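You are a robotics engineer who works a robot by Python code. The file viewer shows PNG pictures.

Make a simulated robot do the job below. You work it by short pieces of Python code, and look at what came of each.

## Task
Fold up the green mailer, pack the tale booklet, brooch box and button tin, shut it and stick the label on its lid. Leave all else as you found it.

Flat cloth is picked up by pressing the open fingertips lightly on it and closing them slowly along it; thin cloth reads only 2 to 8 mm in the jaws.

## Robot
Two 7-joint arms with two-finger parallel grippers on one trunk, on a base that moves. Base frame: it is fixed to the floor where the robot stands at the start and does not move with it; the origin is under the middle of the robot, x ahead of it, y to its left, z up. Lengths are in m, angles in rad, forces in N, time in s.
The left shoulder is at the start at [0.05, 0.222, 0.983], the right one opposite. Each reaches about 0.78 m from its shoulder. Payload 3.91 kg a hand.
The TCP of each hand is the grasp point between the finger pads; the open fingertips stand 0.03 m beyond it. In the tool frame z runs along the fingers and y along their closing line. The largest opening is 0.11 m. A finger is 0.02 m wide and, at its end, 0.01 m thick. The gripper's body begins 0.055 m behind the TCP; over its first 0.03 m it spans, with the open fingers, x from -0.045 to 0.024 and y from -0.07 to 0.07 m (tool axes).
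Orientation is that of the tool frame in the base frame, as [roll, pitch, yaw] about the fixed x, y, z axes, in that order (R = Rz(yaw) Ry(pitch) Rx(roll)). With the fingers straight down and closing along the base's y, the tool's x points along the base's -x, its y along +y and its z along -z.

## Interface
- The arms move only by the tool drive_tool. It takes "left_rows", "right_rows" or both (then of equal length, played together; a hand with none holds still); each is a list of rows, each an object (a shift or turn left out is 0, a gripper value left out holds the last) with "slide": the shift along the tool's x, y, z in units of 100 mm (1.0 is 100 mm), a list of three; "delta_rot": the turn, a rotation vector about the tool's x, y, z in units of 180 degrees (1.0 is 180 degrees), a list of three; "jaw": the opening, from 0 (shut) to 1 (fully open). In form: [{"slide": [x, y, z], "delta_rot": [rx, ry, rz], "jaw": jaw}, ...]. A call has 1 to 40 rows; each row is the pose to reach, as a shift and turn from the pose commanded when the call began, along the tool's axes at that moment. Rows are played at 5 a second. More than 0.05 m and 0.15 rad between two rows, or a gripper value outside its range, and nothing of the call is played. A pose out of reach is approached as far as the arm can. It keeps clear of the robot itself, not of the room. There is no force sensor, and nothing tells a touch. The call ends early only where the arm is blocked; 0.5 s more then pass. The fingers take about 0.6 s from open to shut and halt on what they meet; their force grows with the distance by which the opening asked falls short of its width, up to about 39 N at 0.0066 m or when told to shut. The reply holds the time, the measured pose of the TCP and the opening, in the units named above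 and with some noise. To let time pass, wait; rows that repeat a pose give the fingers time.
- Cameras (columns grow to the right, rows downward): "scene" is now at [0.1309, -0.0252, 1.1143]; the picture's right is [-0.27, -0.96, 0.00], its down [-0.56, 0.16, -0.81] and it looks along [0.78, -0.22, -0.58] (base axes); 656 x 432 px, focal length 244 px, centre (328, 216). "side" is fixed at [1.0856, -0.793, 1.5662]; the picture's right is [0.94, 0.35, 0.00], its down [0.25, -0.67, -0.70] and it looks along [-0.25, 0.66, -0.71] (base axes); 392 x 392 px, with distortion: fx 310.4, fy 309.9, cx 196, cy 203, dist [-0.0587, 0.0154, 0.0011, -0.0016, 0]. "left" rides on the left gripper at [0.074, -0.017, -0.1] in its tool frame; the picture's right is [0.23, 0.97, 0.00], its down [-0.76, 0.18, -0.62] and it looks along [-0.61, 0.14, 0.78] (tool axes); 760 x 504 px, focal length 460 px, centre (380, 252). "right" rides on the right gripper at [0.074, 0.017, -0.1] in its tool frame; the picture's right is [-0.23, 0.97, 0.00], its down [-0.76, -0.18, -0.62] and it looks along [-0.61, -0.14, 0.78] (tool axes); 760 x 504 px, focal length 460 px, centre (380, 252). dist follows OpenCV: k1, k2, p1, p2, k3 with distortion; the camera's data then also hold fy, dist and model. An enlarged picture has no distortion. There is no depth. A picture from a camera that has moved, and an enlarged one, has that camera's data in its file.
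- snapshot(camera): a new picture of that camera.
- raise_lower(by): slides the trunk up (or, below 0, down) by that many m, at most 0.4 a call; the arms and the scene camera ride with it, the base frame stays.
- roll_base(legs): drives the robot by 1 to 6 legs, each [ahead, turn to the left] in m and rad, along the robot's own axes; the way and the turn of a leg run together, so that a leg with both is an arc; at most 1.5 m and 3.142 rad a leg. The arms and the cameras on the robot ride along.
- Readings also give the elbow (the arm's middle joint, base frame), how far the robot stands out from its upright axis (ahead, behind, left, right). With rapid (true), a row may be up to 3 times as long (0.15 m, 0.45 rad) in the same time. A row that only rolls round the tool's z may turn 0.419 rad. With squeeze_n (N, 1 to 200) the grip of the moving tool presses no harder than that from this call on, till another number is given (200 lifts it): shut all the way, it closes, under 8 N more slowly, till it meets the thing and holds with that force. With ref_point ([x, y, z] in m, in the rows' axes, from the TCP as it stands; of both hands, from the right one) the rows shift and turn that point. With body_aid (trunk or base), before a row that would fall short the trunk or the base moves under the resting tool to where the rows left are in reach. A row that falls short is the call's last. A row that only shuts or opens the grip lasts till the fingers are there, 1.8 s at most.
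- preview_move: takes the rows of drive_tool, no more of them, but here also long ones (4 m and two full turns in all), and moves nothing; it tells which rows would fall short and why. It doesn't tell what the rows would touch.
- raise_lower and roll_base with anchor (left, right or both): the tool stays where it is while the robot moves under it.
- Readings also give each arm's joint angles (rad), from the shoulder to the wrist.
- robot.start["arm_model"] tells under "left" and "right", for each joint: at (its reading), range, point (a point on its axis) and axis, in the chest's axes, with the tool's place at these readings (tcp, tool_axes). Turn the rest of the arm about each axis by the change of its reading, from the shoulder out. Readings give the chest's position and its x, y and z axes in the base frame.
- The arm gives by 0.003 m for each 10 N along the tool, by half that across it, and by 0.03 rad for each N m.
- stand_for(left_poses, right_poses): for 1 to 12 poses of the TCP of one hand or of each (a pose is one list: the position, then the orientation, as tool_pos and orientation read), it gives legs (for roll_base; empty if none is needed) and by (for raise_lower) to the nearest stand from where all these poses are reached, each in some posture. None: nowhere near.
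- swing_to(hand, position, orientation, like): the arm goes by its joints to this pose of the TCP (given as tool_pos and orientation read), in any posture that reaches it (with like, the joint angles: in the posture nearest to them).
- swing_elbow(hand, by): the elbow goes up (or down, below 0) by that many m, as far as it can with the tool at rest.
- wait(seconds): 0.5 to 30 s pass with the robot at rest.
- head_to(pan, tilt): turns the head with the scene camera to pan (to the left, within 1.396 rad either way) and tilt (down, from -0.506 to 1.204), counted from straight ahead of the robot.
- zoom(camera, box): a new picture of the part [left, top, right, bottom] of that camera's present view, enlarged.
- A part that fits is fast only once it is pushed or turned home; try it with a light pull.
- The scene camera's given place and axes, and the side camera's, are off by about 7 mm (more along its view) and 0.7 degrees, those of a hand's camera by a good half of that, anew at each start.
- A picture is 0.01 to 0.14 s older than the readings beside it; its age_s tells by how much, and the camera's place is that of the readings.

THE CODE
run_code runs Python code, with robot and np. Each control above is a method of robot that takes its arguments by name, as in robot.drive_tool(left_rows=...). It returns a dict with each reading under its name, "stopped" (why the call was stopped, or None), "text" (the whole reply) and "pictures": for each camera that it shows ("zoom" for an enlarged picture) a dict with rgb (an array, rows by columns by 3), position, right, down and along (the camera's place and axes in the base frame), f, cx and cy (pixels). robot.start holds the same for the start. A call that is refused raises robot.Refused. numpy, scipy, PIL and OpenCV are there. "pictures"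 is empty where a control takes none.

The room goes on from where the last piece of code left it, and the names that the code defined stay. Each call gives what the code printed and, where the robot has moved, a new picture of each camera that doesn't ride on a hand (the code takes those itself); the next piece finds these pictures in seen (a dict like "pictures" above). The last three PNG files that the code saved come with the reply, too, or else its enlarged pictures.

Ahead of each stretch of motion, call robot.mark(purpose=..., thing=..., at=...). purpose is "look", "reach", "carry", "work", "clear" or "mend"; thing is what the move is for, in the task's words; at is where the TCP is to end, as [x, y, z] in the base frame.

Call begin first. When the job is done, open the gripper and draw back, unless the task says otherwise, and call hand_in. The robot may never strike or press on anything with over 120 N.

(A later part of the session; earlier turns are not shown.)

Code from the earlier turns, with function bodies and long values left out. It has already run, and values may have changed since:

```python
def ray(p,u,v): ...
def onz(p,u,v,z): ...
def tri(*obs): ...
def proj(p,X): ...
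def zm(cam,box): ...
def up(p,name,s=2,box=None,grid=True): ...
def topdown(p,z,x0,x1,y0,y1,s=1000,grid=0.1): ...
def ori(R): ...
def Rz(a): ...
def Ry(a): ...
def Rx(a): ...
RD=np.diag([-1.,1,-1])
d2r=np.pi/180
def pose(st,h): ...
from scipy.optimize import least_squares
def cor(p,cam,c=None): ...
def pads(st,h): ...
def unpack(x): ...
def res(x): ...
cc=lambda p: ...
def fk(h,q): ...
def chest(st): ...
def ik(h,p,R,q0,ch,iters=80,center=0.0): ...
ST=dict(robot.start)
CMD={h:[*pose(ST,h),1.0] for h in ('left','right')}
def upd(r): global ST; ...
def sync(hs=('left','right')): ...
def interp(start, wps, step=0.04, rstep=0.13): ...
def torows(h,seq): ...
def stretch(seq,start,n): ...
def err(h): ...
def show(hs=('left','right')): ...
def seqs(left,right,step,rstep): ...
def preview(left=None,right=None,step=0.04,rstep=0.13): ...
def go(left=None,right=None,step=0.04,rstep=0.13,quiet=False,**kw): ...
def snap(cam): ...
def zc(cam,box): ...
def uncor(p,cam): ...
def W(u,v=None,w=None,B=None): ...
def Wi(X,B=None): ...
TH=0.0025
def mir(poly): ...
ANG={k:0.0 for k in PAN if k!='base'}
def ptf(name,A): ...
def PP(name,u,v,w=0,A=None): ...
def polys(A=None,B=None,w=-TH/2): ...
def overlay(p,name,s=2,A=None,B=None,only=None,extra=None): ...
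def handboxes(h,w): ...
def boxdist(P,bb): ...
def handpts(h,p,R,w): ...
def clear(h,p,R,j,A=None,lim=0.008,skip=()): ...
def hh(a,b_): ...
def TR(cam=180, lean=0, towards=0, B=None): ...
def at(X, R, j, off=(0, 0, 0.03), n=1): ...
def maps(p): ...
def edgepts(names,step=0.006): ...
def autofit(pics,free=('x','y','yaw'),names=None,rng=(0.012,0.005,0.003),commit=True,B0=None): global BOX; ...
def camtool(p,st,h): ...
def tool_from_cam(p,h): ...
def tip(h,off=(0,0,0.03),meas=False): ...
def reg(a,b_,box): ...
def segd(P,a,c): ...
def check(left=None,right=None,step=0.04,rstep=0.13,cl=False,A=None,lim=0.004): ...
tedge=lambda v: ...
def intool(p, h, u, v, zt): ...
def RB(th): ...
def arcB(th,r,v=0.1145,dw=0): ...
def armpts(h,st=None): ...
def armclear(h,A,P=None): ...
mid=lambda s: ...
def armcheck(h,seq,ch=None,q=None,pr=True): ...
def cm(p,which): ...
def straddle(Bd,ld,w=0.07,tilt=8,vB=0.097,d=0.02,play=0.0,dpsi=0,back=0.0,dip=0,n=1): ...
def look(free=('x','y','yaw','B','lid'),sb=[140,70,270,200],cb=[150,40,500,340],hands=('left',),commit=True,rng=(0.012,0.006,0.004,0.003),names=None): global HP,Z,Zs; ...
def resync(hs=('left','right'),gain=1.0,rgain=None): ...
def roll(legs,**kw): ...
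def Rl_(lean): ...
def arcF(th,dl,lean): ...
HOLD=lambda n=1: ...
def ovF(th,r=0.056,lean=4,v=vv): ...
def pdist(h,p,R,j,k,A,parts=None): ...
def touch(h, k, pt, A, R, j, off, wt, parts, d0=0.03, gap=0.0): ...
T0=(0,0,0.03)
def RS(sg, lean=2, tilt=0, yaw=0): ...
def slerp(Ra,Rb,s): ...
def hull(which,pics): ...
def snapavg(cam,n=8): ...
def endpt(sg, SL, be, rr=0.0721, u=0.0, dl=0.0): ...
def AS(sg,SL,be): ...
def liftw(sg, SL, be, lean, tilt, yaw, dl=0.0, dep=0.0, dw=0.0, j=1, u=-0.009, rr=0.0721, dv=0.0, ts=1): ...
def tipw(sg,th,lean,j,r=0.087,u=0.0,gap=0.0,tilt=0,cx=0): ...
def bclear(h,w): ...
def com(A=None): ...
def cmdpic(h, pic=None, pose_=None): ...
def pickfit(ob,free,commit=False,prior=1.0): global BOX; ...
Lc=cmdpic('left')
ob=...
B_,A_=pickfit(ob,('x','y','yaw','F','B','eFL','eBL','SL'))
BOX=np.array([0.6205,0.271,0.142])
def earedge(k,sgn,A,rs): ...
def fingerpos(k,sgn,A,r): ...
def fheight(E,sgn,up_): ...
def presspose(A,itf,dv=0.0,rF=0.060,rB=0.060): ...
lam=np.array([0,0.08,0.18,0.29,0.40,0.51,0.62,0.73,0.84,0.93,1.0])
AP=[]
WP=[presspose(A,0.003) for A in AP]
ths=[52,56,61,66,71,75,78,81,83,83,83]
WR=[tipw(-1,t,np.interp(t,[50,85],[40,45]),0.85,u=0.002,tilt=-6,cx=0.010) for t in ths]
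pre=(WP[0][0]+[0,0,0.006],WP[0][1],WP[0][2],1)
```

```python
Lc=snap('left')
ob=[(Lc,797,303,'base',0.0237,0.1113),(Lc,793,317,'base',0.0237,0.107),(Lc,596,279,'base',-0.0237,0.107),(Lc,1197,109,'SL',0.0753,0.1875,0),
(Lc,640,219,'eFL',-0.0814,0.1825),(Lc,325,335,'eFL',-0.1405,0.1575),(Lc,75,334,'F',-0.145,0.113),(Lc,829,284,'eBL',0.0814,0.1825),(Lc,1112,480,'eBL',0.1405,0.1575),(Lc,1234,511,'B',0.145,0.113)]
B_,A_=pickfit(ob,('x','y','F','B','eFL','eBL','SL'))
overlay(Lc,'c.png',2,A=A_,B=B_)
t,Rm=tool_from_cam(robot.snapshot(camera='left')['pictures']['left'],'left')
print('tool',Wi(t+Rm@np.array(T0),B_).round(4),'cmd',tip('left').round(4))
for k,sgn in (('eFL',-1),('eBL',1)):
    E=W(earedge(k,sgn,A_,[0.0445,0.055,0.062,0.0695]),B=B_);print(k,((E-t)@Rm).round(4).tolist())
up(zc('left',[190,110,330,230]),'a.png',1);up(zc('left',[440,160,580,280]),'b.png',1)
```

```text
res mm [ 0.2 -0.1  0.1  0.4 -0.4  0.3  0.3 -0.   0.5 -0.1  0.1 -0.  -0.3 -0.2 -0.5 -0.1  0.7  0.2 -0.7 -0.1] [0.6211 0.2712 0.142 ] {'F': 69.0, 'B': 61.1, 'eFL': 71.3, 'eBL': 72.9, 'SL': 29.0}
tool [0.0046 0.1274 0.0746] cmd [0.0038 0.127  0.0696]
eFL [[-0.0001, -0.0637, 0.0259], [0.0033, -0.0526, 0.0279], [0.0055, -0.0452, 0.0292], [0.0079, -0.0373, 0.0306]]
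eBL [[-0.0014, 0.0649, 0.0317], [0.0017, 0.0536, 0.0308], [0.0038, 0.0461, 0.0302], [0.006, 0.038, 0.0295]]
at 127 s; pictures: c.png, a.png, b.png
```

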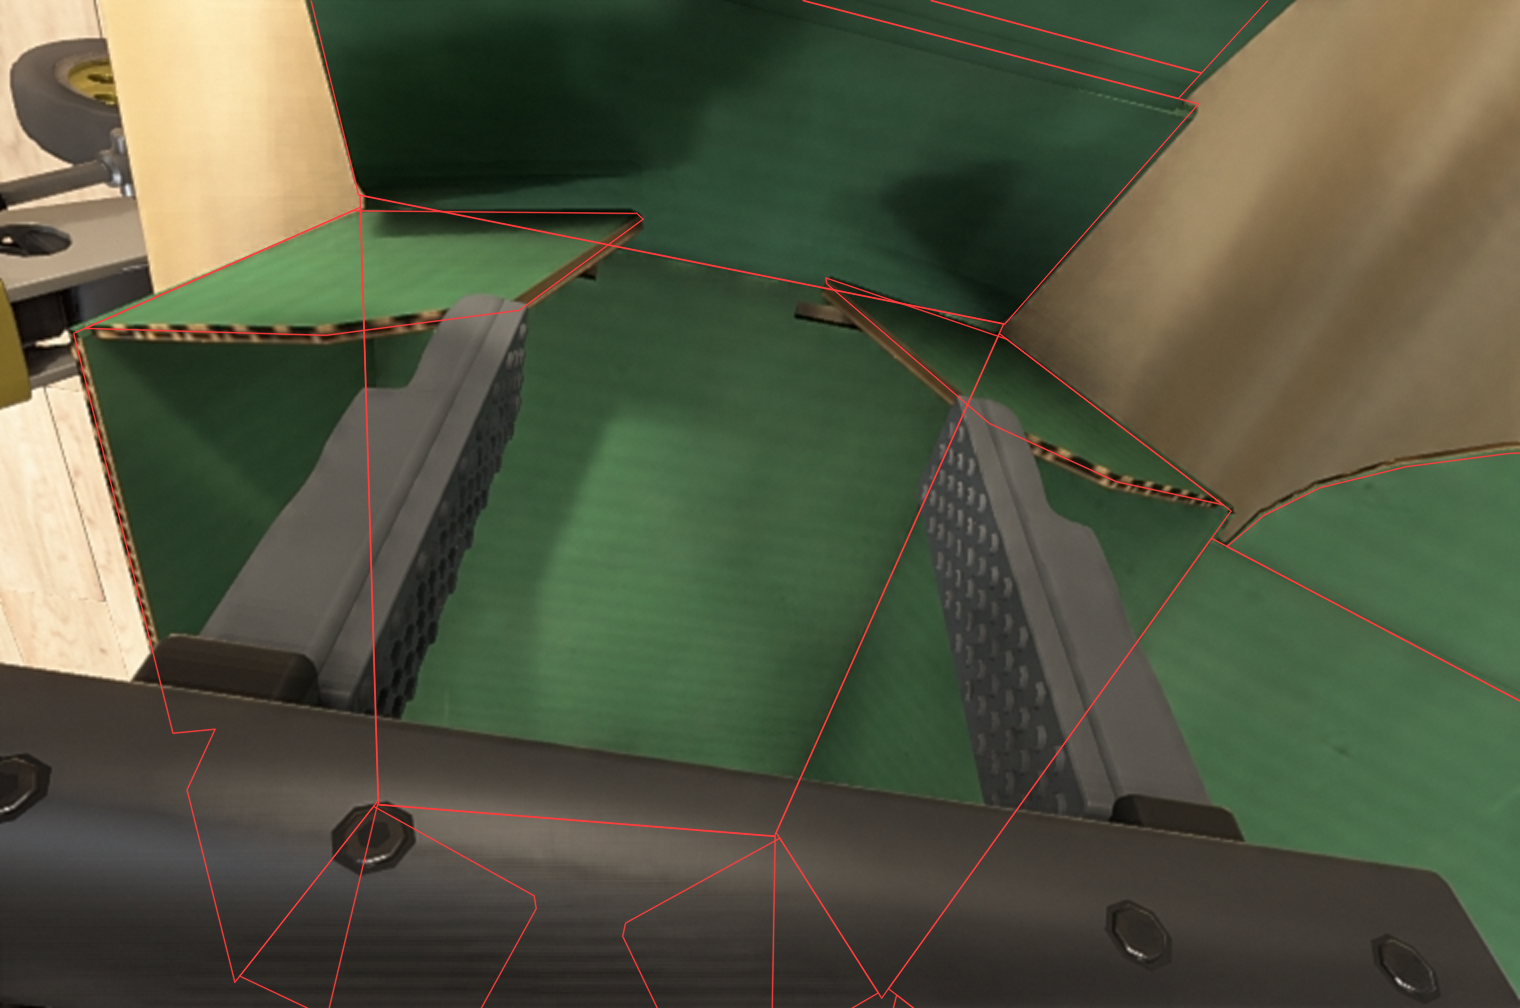

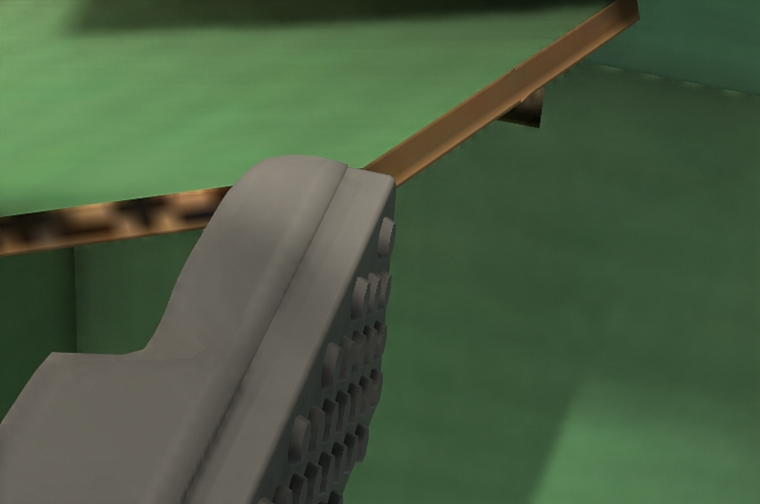

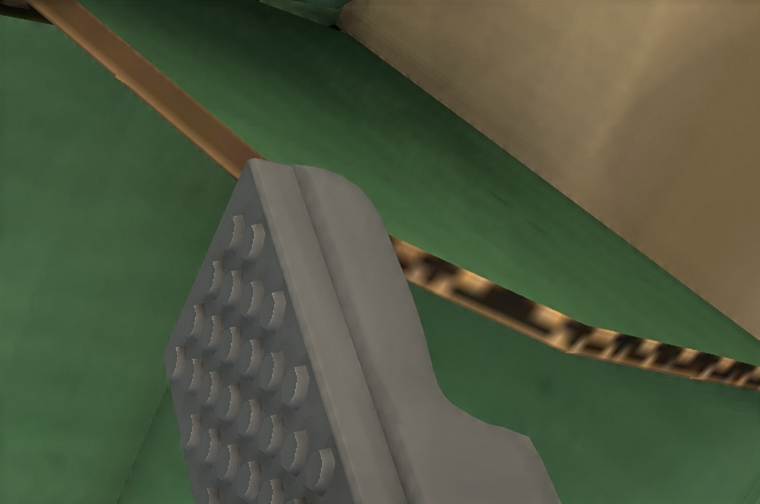

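```python
ANG.update(A_);BOX=np.array([0.6205,0.271,0.142])
def presspose2(A,itf,dT=(0.0043,0.0050),xo=0.006,pr=True):
    rs=np.linspace(0.02,0.0695,200);Ef=earedge('eFL',-1,A,rs);Eb=earedge('eBL',1,A,rs)
    uf=Ef[-1,0]+dT[0];ub=Eb[-1,0]-dT[1]
    wf,wb=fheight(Ef,-1,uf),fheight(Eb,1,ub);le=float(np.clip(np.degrees(np.arctan2(wb-wf,max(ub-uf,0.03)+0.012)),-3.2,3.2))
    v=(Ef[-8,1]+Eb[-8,1])/2-xo
    if pr: print({k:round(A[k]) for k in ('F','B','eFL','eBL')},'pads',round(uf,4),round(ub,4),'w',round(wf,4),round(wb,4),'v',round(v,4),'lean',round(le,1))
    return at(W((uf+ub)/2,v,(wf+wb)/2-itf),TR(90,le,180),max(0.05,min(1,(ub-uf)/0.11)),T0)
A0=dict(F=69,B=61.1,eFL=71.3,eBL=72.9)
def Al(l): 
    e=min(1,l*1.15);return dict(F=69+l*21.5,B=61.1+l*29.4,eFL=71.3+e*19.2,eBL=72.9+e*17.6)
w0=presspose2(A0,0.005);print(Wi(w0[0]+w0[1]@np.array(T0)),w0[2]*0.11,tip('left'),CMD['left'][2]*0.11)
lam=[0.12,0.25,0.38,0.52,0.66,0.79,0.9,1.0];WP=[presspose2(Al(l),0.0055,dT=(0.0043-0.0015*l,0.005-0.002*l)) for l in lam]
WR=[tipw(-1,t,np.interp(t,[50,85],[40,45]),0.85,u=0.002,tilt=-6,cx=0.010) for t in (74,77,79,81,82,83,83,83)]
go(WP[:4],WR[:4])
ANG.update(Al(0.52));ANG.update(AS(-1,79,12));ANG.update(eFR=85,eBR=85,lid=-23)
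look(free=(),hands=('left',))
```

```text
{'F': 69, 'B': 61, 'eFL': 71, 'eBL': 73} pads -0.0282 0.0375 w 0.072 0.0773 v 0.1278 lean 3.2
[0.0046 0.1278 0.0696] 0.06569380773739075 [0.0038 0.127  0.0696] 0.06677938990234844
{'F': 72, 'B': 65, 'eFL': 74, 'eBL': 75} pads -0.0243 0.0322 w 0.0704 0.0755 v 0.1249 lean 3.2
{'F': 74, 'B': 68, 'eFL': 77, 'eBL': 78} pads -0.0202 0.0267 w 0.0684 0.0731 v 0.1218 lean 3.2
{'F': 77, 'B': 72, 'eFL': 80, 'eBL': 81} pads -0.0164 0.0216 w 0.0662 0.0704 v 0.1186 lean 3.2
{'F': 80, 'B': 76, 'eFL': 83, 'eBL': 83} pads -0.0126 0.0164 w 0.0636 0.067 v 0.1151 lean 3.2
{'F': 83, 'B': 81, 'eFL': 86, 'eBL': 86} pads -0.0091 0.0117 w 0.0607 0.0633 v 0.1116 lean 3.2
{'F': 86, 'B': 84, 'eFL': 89, 'eBL': 89} pads -0.0063 0.0077 w 0.0579 0.0595 v 0.1084 lean 2.2
{'F': 88, 'B': 88, 'eFL': 90, 'eBL': 90} pads -0.0041 0.0046 w 0.0554 0.0562 v 0.1064 lean 1.0
{'F': 90, 'B': 90, 'eFL': 90, 'eBL': 90} pads -0.0022 0.002 w 0.0531 0.053 v 0.1064 lean -0.1
left pos [0.6059 0.3854 0.8793] err mm [1.5 0.4 6.6] deg [ 0.4 -0.5 -0. ] w 0.027 q [ 1.41  0.57 -1.49  2.01  1.38 -1.62 -0.12] elbow [0.503 0.653 1.057]
right pos [0.6449 0.1544 0.9227] err mm [-1.1 -0.3  0.4] deg [-0.4 -0.2 -0. ] w 0.0938 q [ 1.74  1.16 -1.91  2.07 -1.04  0.76 -2.51] elbow [ 0.478 -0.208  1.111]
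at 128 s; pictures: scene, side, a.png, b.png, c.png
```

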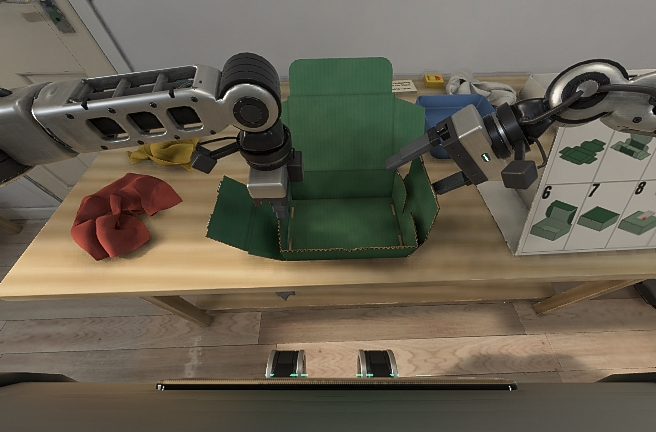

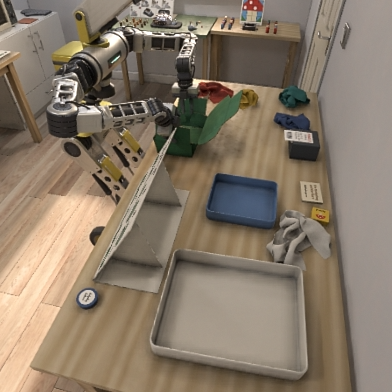

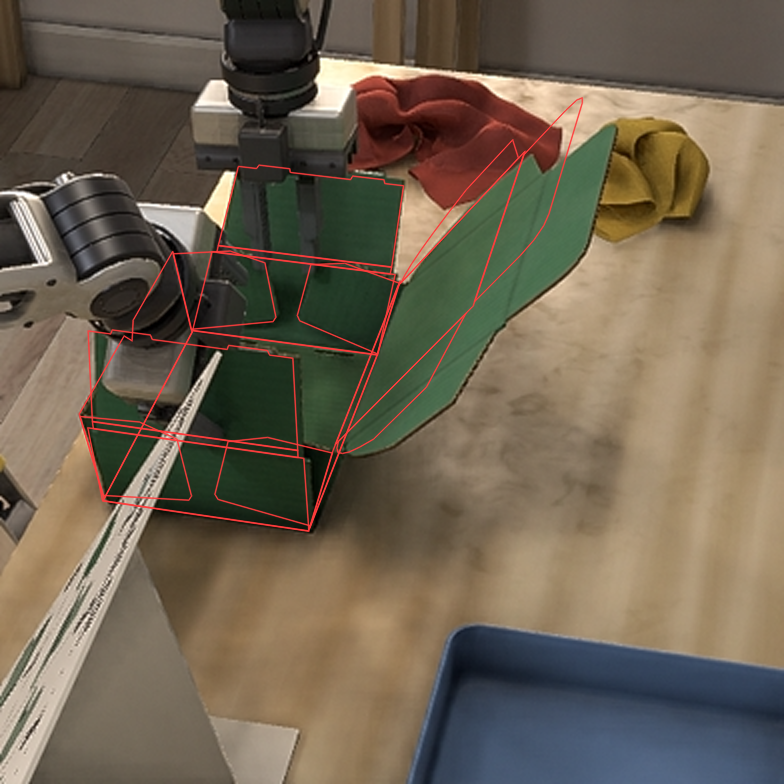

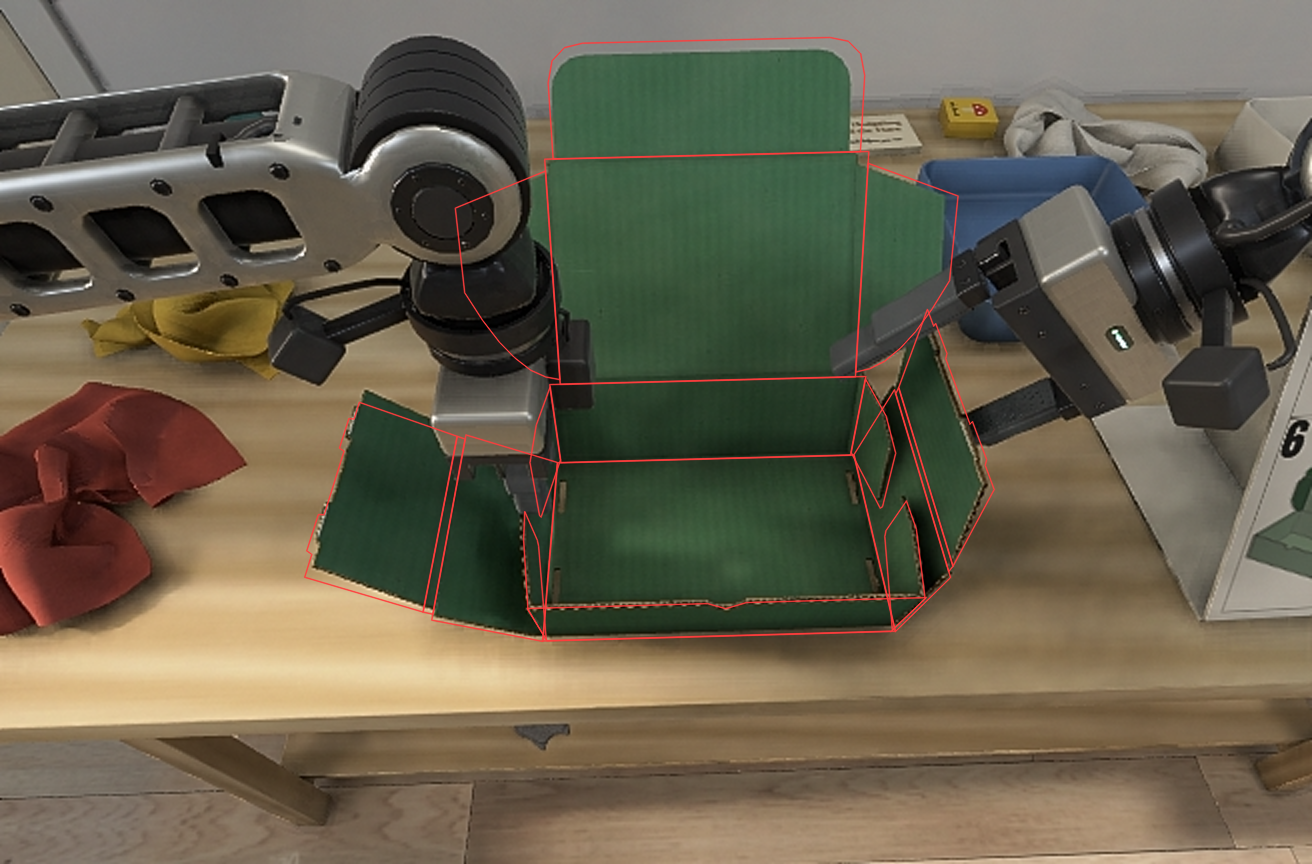

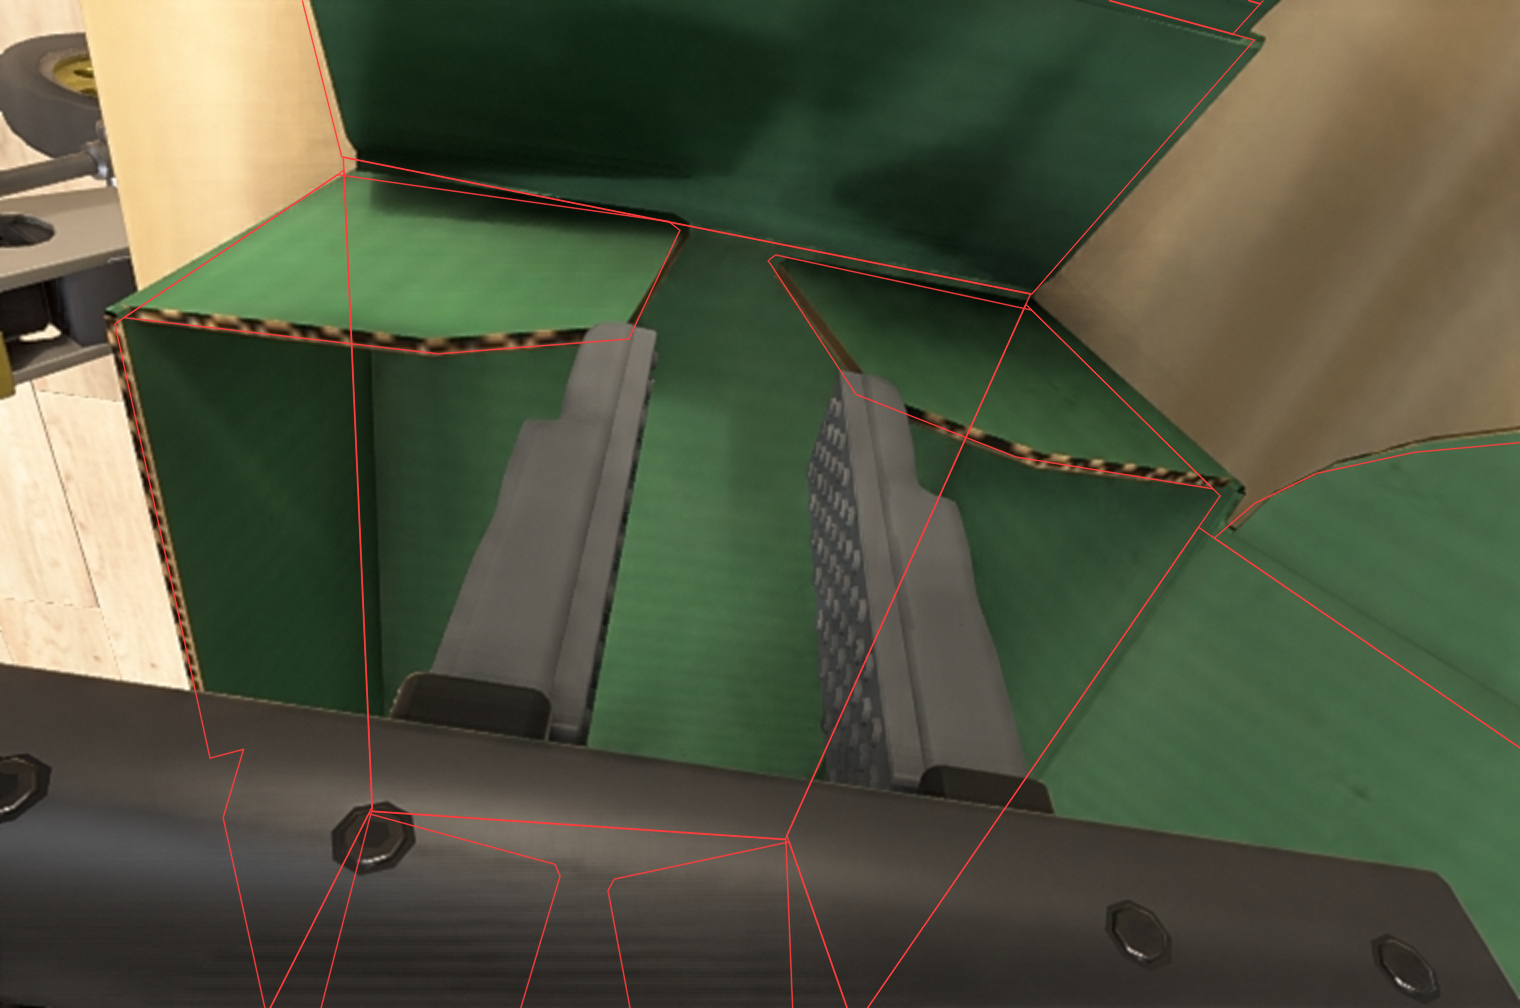

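```python
Lc=HP['left']
ob=[(Lc,1265,36,'SL',0.0753,0.1875,0),(Lc,688,228,'eFL',-0.0814,0.1825),(Lc,433,346,'eFL',-0.1405,0.1575),(Lc,110,312,'F',-0.145,0.113),(Lc,781,266,'eBL',0.0814,0.1825),(Lc,1038,457,'eBL',0.1405,0.1575),(Lc,1242,490,'B',0.145,0.113),(Lc,358,170,'base',-0.075,0.1157),(Lc,1033,296,'base',0.075,0.1157)]
B_,A_=pickfit(ob,('x','y','F','B','eFL','eBL','SL'))
t,Rm=tool_from_cam(robot.snapshot(camera='left')['pictures']['left'],'left')
print('tool',Wi(t+Rm@np.array(T0),B_).round(4),'cmd',tip('left').round(4))
for k,sgn in (('eFL',-1),('eBL',1)):
    E=W(earedge(k,sgn,A_,[0.0445,0.055,0.062,0.0695]),B=B_);print(k,((E-t)@Rm).round(4).tolist())
up(zc('left',[260,130,480,260]),'a.png',2);up(zc('side',[165,105,215,155]),'b.png',2)
```

```text
res mm [ 0.3 -0.1 -0.1 -0.2 -0.3  0.3  0.2  0.8  0.2 -0.2  0.2  0.6 -0.6  0.8 -1.1 -2.3  1.9 -0.1] [0.6226 0.2719 0.142 ] {'F': 77.9, 'B': 75.1, 'eFL': 81.7, 'eBL': 83.7, 'SL': 27.4}
tool [0.0023 0.1151 0.0664] cmd [0.0019 0.1151 0.0598]
eFL [[0.0042, -0.0475, 0.0212], [0.0058, -0.0364, 0.0249], [0.0068, -0.0291, 0.0274], [0.0079, -0.0212, 0.0301]]
eBL [[0.003, 0.0472, 0.0261], [0.0041, 0.0356, 0.0277], [0.0048, 0.0279, 0.0288], [0.0056, 0.0196, 0.03]]
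at 128 s; pictures: a.png, b.png
```

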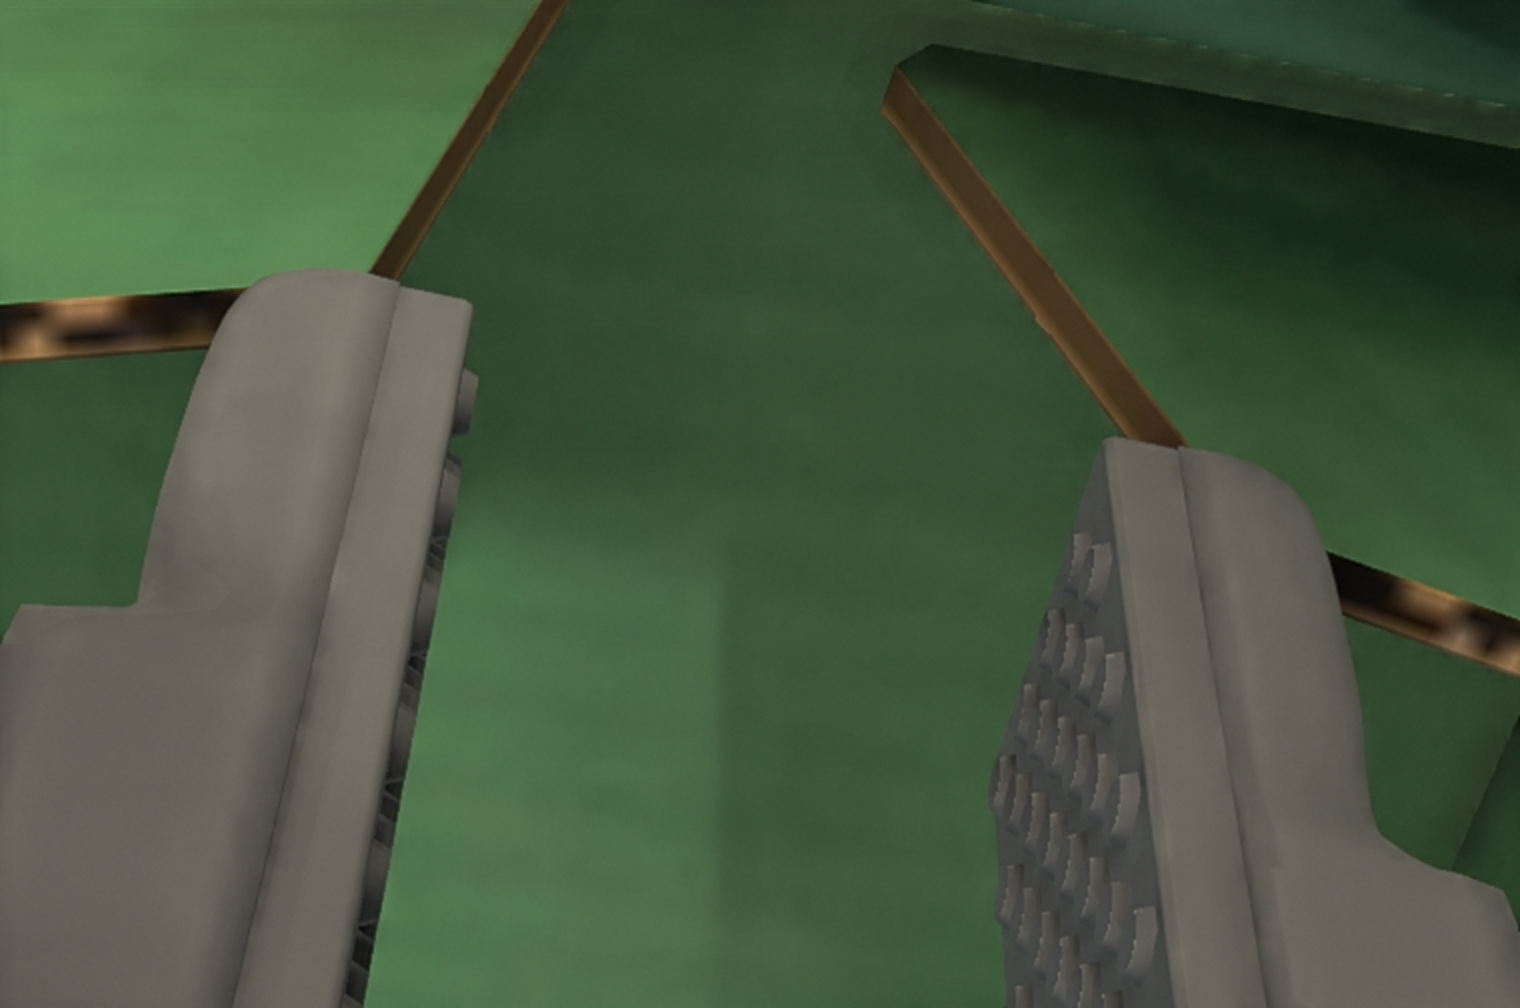

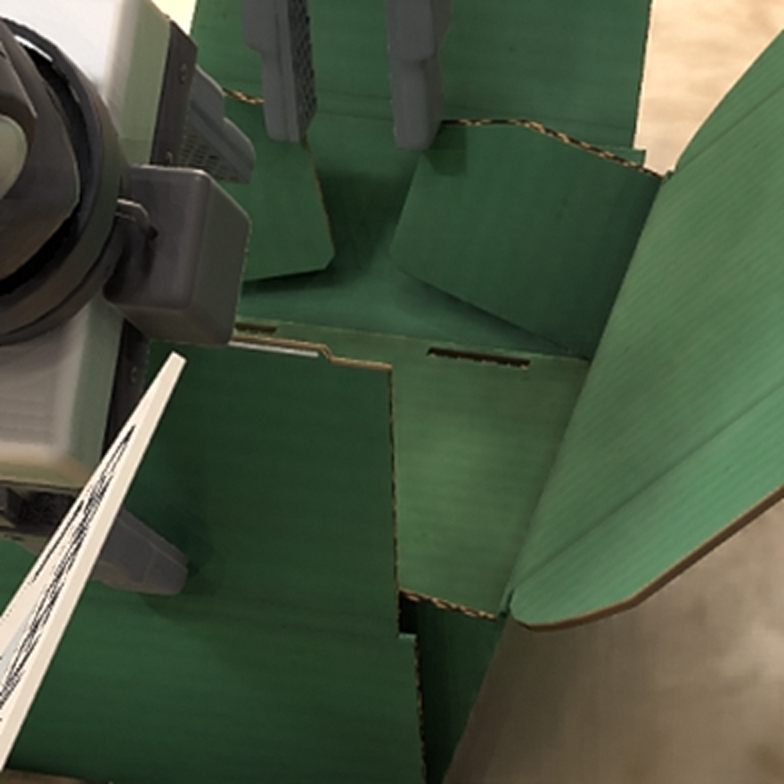

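```python
def Al(l): return dict(F=78+l*12.7,B=75+l*15.7,eFL=81.7+min(1,1.3*l)*6.5,eBL=83.7+min(1,1.3*l)*5.5)
w0=presspose2(Al(0),0.006,dT=(0.0058,0.005),xo=0.0068);print(Wi(w0[0]+w0[1]@np.array(T0)),w0[2]*0.11,tip('left'),CMD['left'][2]*0.11)
WP=[presspose2(Al(l),0.006,dT=(0.0058-0.0012*l,0.005-0.0005*l),xo=0.0068) for l in (0.25,0.5,0.75,1.0)]
WP[-1]=(WP[-1][0],WP[-1][1],0.015,1)
print([round(w[2]*0.11,4) for w in WP])
go(WP,WR[4:])
ANG.update(Al(1));ANG.update(AS(-1,81,14));ANG.update(eFR=89,eBR=89,lid=-26)
look(free=('lid',),hands=('left',),rng=(0.02,0.01,0.005,0.003))
```

```text
{'F': 78, 'B': 75, 'eFL': 82, 'eBL': 84} pads -0.013 0.017 w 0.065 0.068 v 0.1148 lean 3.2
[0.002  0.1148 0.0605] 0.02994108806585358 [0.0019 0.1151 0.0598] 0.028990133402071926
{'F': 81, 'B': 79, 'eFL': 84, 'eBL': 85} pads -0.0094 0.0123 w 0.062 0.0644 v 0.1125 lean 3.2
{'F': 84, 'B': 83, 'eFL': 86, 'eBL': 87} pads -0.006 0.008 w 0.0588 0.0605 v 0.1102 lean 2.4
{'F': 88, 'B': 87, 'eFL': 88, 'eBL': 89} pads -0.003 0.004 w 0.0554 0.0564 v 0.1079 lean 1.3
{'F': 91, 'B': 91, 'eFL': 88, 'eBL': 89} pads -0.0003 0.0004 w 0.052 0.052 v 0.1077 lean 0.1
[np.float64(0.0217), np.float64(0.014), np.float64(0.007), 0.0016]
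left pos [0.6054 0.3786 0.8625] err mm [0.1 0.9 3.5] deg [-0.  -0.3  0.1] w 0.0001 q [ 1.37  0.55 -1.5   1.95  1.4  -1.6  -0.15] elbow [0.503 0.646 1.046]
right pos [0.6457 0.1563 0.9225] err mm [ 0.1 -1.1 -0.3] deg [-0.3  0.3  0. ] w 0.0938 q [ 1.74  1.16 -1.9   2.07 -1.03  0.76 -2.51] elbow [ 0.481 -0.205  1.113]
n [139, 181, 25] med mm 1.73 B [0.6205 0.271  0.142 ] deg 8.14 {'lid': np.float64(-4.8)}
at 130 s; pictures: scene, side, a.png, b.png, c.png
```

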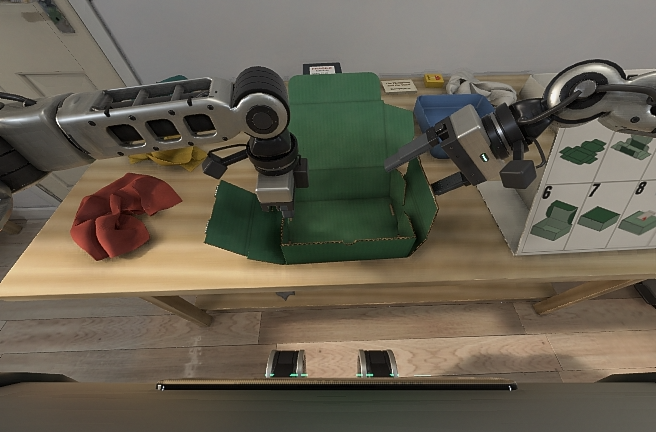

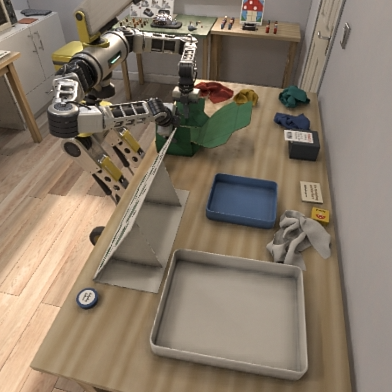

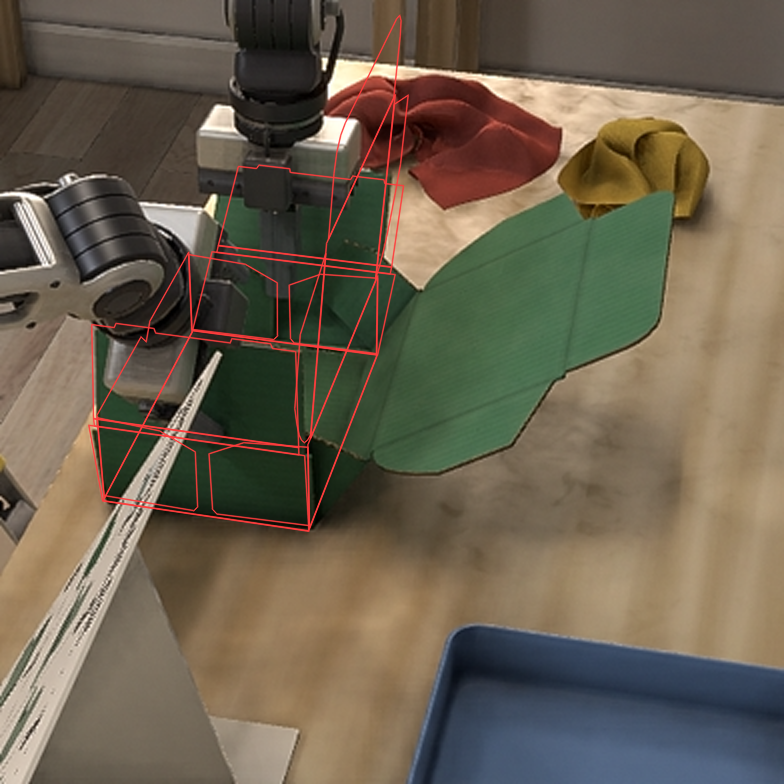

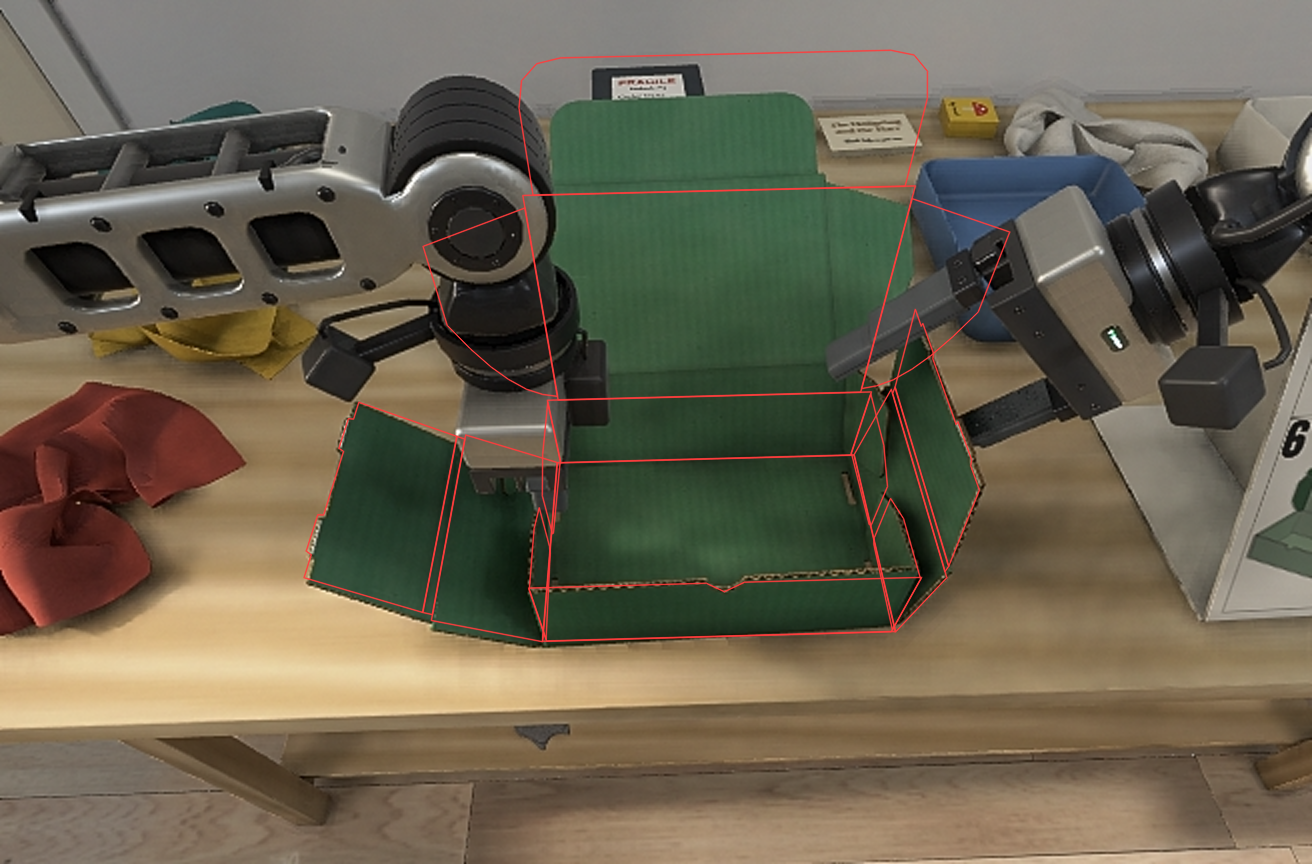

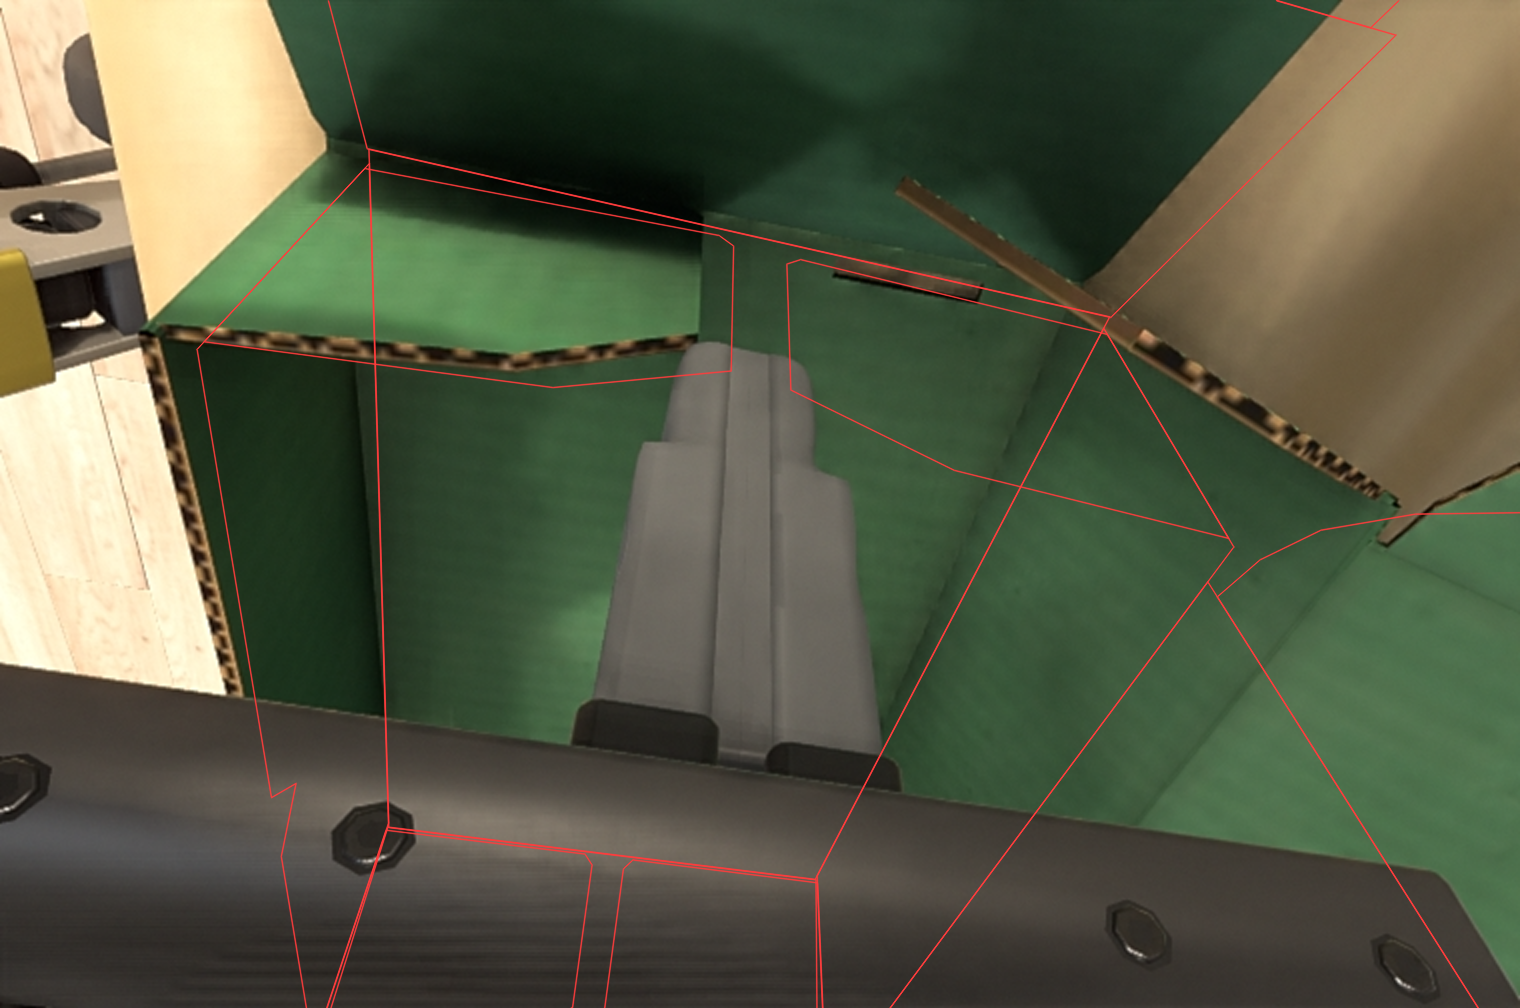

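```python
Lc=cmdpic('left',pose_=pose(ST,'left'))
ANG.update(B=58,lid=-24,eBL=68,F=88,eFL=87,eBR=84)
ob=[(Lc,985,285,'base',0.055,0.1113),(Lc,979,302,'base',0.055,0.107),(Lc,833,276,'base',0.0237,0.107),(Lc,513,362,'eFL',-0.1405,0.1575),(Lc,146,332,'F',-0.145,0.113),(Lc,903,184,'eBL',0.0814,0.1825),(Lc,1141,337,'eBL',0.128,0.1825),(Lc,1398,505,'B',0.145,0.113)]
B_,A_=pickfit(ob,('x','y','yaw','F','B','eFL','eBL'))
ANG.update(A_);BOX=B_
look(free=('x','y','yaw','B','lid','SL','SR'),hands=('left',),rng=(0.012,0.008,0.005,0.003),commit=False)
```

```text
res mm [ 0.4  0.   0.1  0.5 -0.1  0.1 -0.1 -0.   0.1 -0.2 -0.1 -0.3  0.1  0.4 -0.4 -0.9] [0.6171 0.2742 0.1806] {'F': 92.4, 'B': 58.9, 'eFL': 89.5, 'eBL': 67.2}
n [225, 236, 47] med mm 1.0 B [0.62   0.2714 0.1854] deg 10.62 {'B': np.float64(60.6), 'lid': np.float64(-29.6), 'SL': np.float64(33.3), 'SR': np.float64(81.1)}
at 130 s; pictures: a.png, b.png, c.png
```

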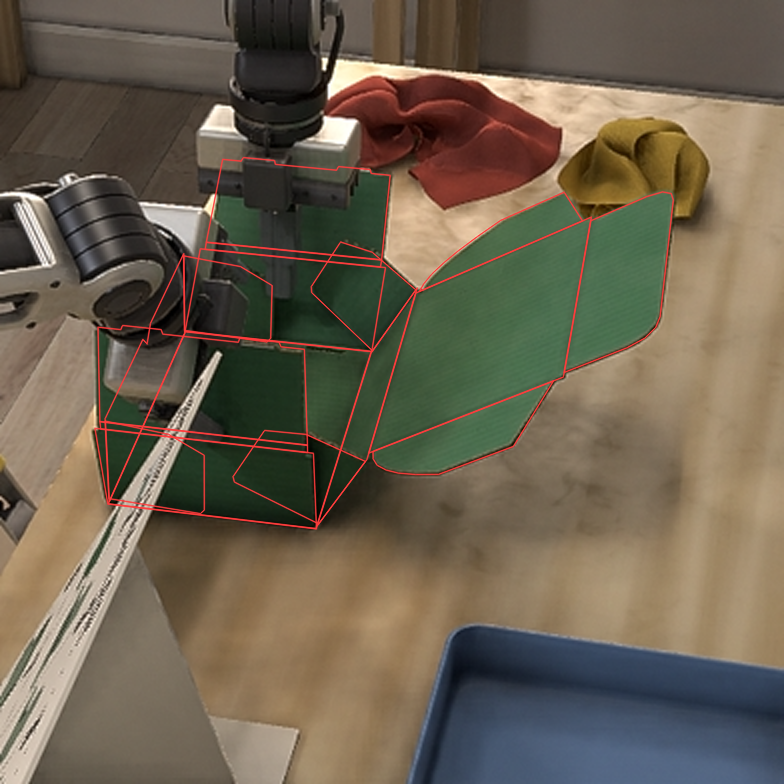

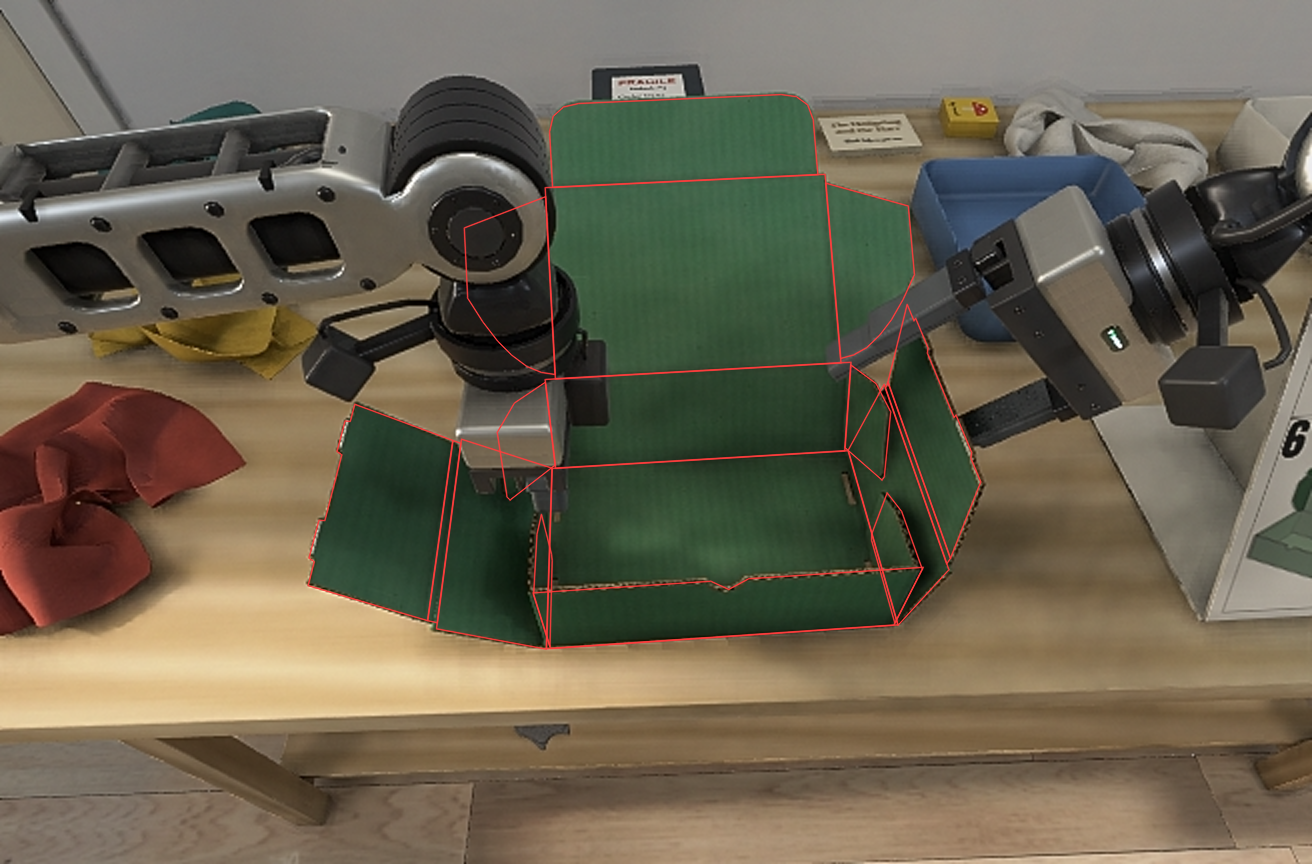

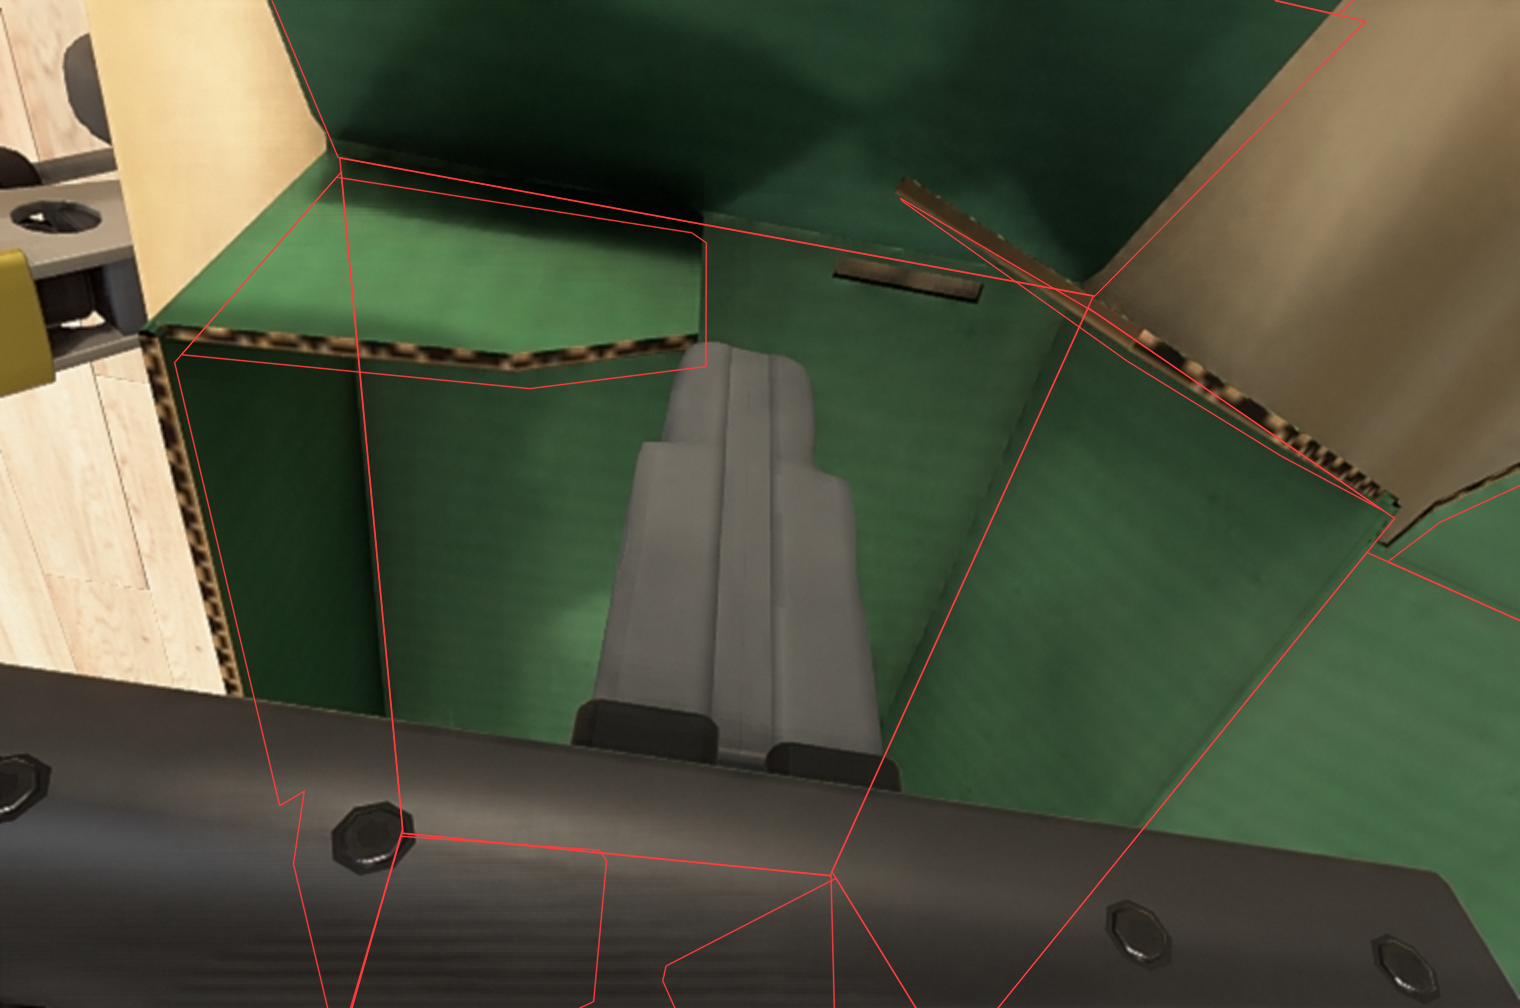

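```python
BOX=np.array([0.6183,0.2732,0.183])
def TL(lu,lv):
    # left hand, camera outward; leaning toward the robot by lu and outward by lv
    return Rz(BOX[2])@Rx(-lv*d2r)@Ry(-lu*d2r)@Rz(-np.pi/2)@RD
print(np.abs(TL(3,0)-TR(90,3,180)).max(),tip('left'),tip('right',(0.01,-0.055*0.85,0.03)))
wr=[tipw(-1,t,np.interp(t,[50,85],[40,45]),0.85,u=0.0,tilt=-6,cx=0.010) for t in (70,58,48)]
wl=[HOLD(2),at(W(-0.004,0.111,0.057),TL(0,3),0,T0),at(W(-0.018,0.119,0.069),TL(1,7),0,T0),at(W(-0.030,0.128,0.080),TL(1,12),0,T0),at(W(-0.018,0.137,0.094),TL(1,17),0.3,T0),at(W(0.003,0.139,0.094),TL(1,21),1,T0,2)]
S_,n_=seqs(wl,None,0.04,0.13);wr2=wr+[HOLD(n_-3)]
check(wl,wr2)
robot.mark(purpose='mend',thing='green mailer (left ears)',at=wl[-1][0].tolist())
go(wl,wr2)
ANG.update(F=64,eFL=66,eFR=76,eBR=70,**AS(-1,52,5))
look(free=('x','y','yaw','B','lid','SL','SR'),hands=('left',),rng=(0.012,0.008,0.005,0.003))
```

```text
6.938893903907228e-18 [0.0062 0.1051 0.046 ] [-0.0015 -0.1301  0.0849]
left ik err 0.0000 board: arm 0.378 hand 0.378  joint margin 0.29  things 0.121 q [ 1.3   0.93 -1.31  2.14  1.56 -1.34 -0.32] elbow [0.423 0.728 1.05 ]
right ik err 0.0000 board: arm 0.026 hand 0.012  joint margin 0.36  things 0.427 q [ 1.72  1.2  -1.92  2.   -1.05  0.85 -2.64] elbow [ 0.469 -0.215  1.107]
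hand-hand (129.6, 'tip+')
8 rows: every row is in reach
left pos [0.5931 0.4212 0.9056] err mm [-0.4  0.3  0.6] deg [ 0.3  0.  -0.2] w 0.1097 q [ 1.3   0.92 -1.3   2.14  1.56 -1.35 -0.32] elbow [0.426 0.728 1.046]
right pos [0.6544 0.1177 0.8998] err mm [ 0.5 -0.5  0.5] deg [-0.  -0.  -0.2] w 0.0937 q [ 1.7   1.2  -1.9   2.   -1.05  0.86 -2.64] elbow [ 0.468 -0.213  1.107]
n [230, 273, 79] med mm 1.1 B [0.6185 0.2739 0.2022] deg 11.58 {'B': np.float64(60.6), 'lid': np.float64(-32.9), 'SL': np.float64(30.6), 'SR': np.float64(45.6)}
at 132 s; pictures: scene, side, a.png, b.png, c.png
```

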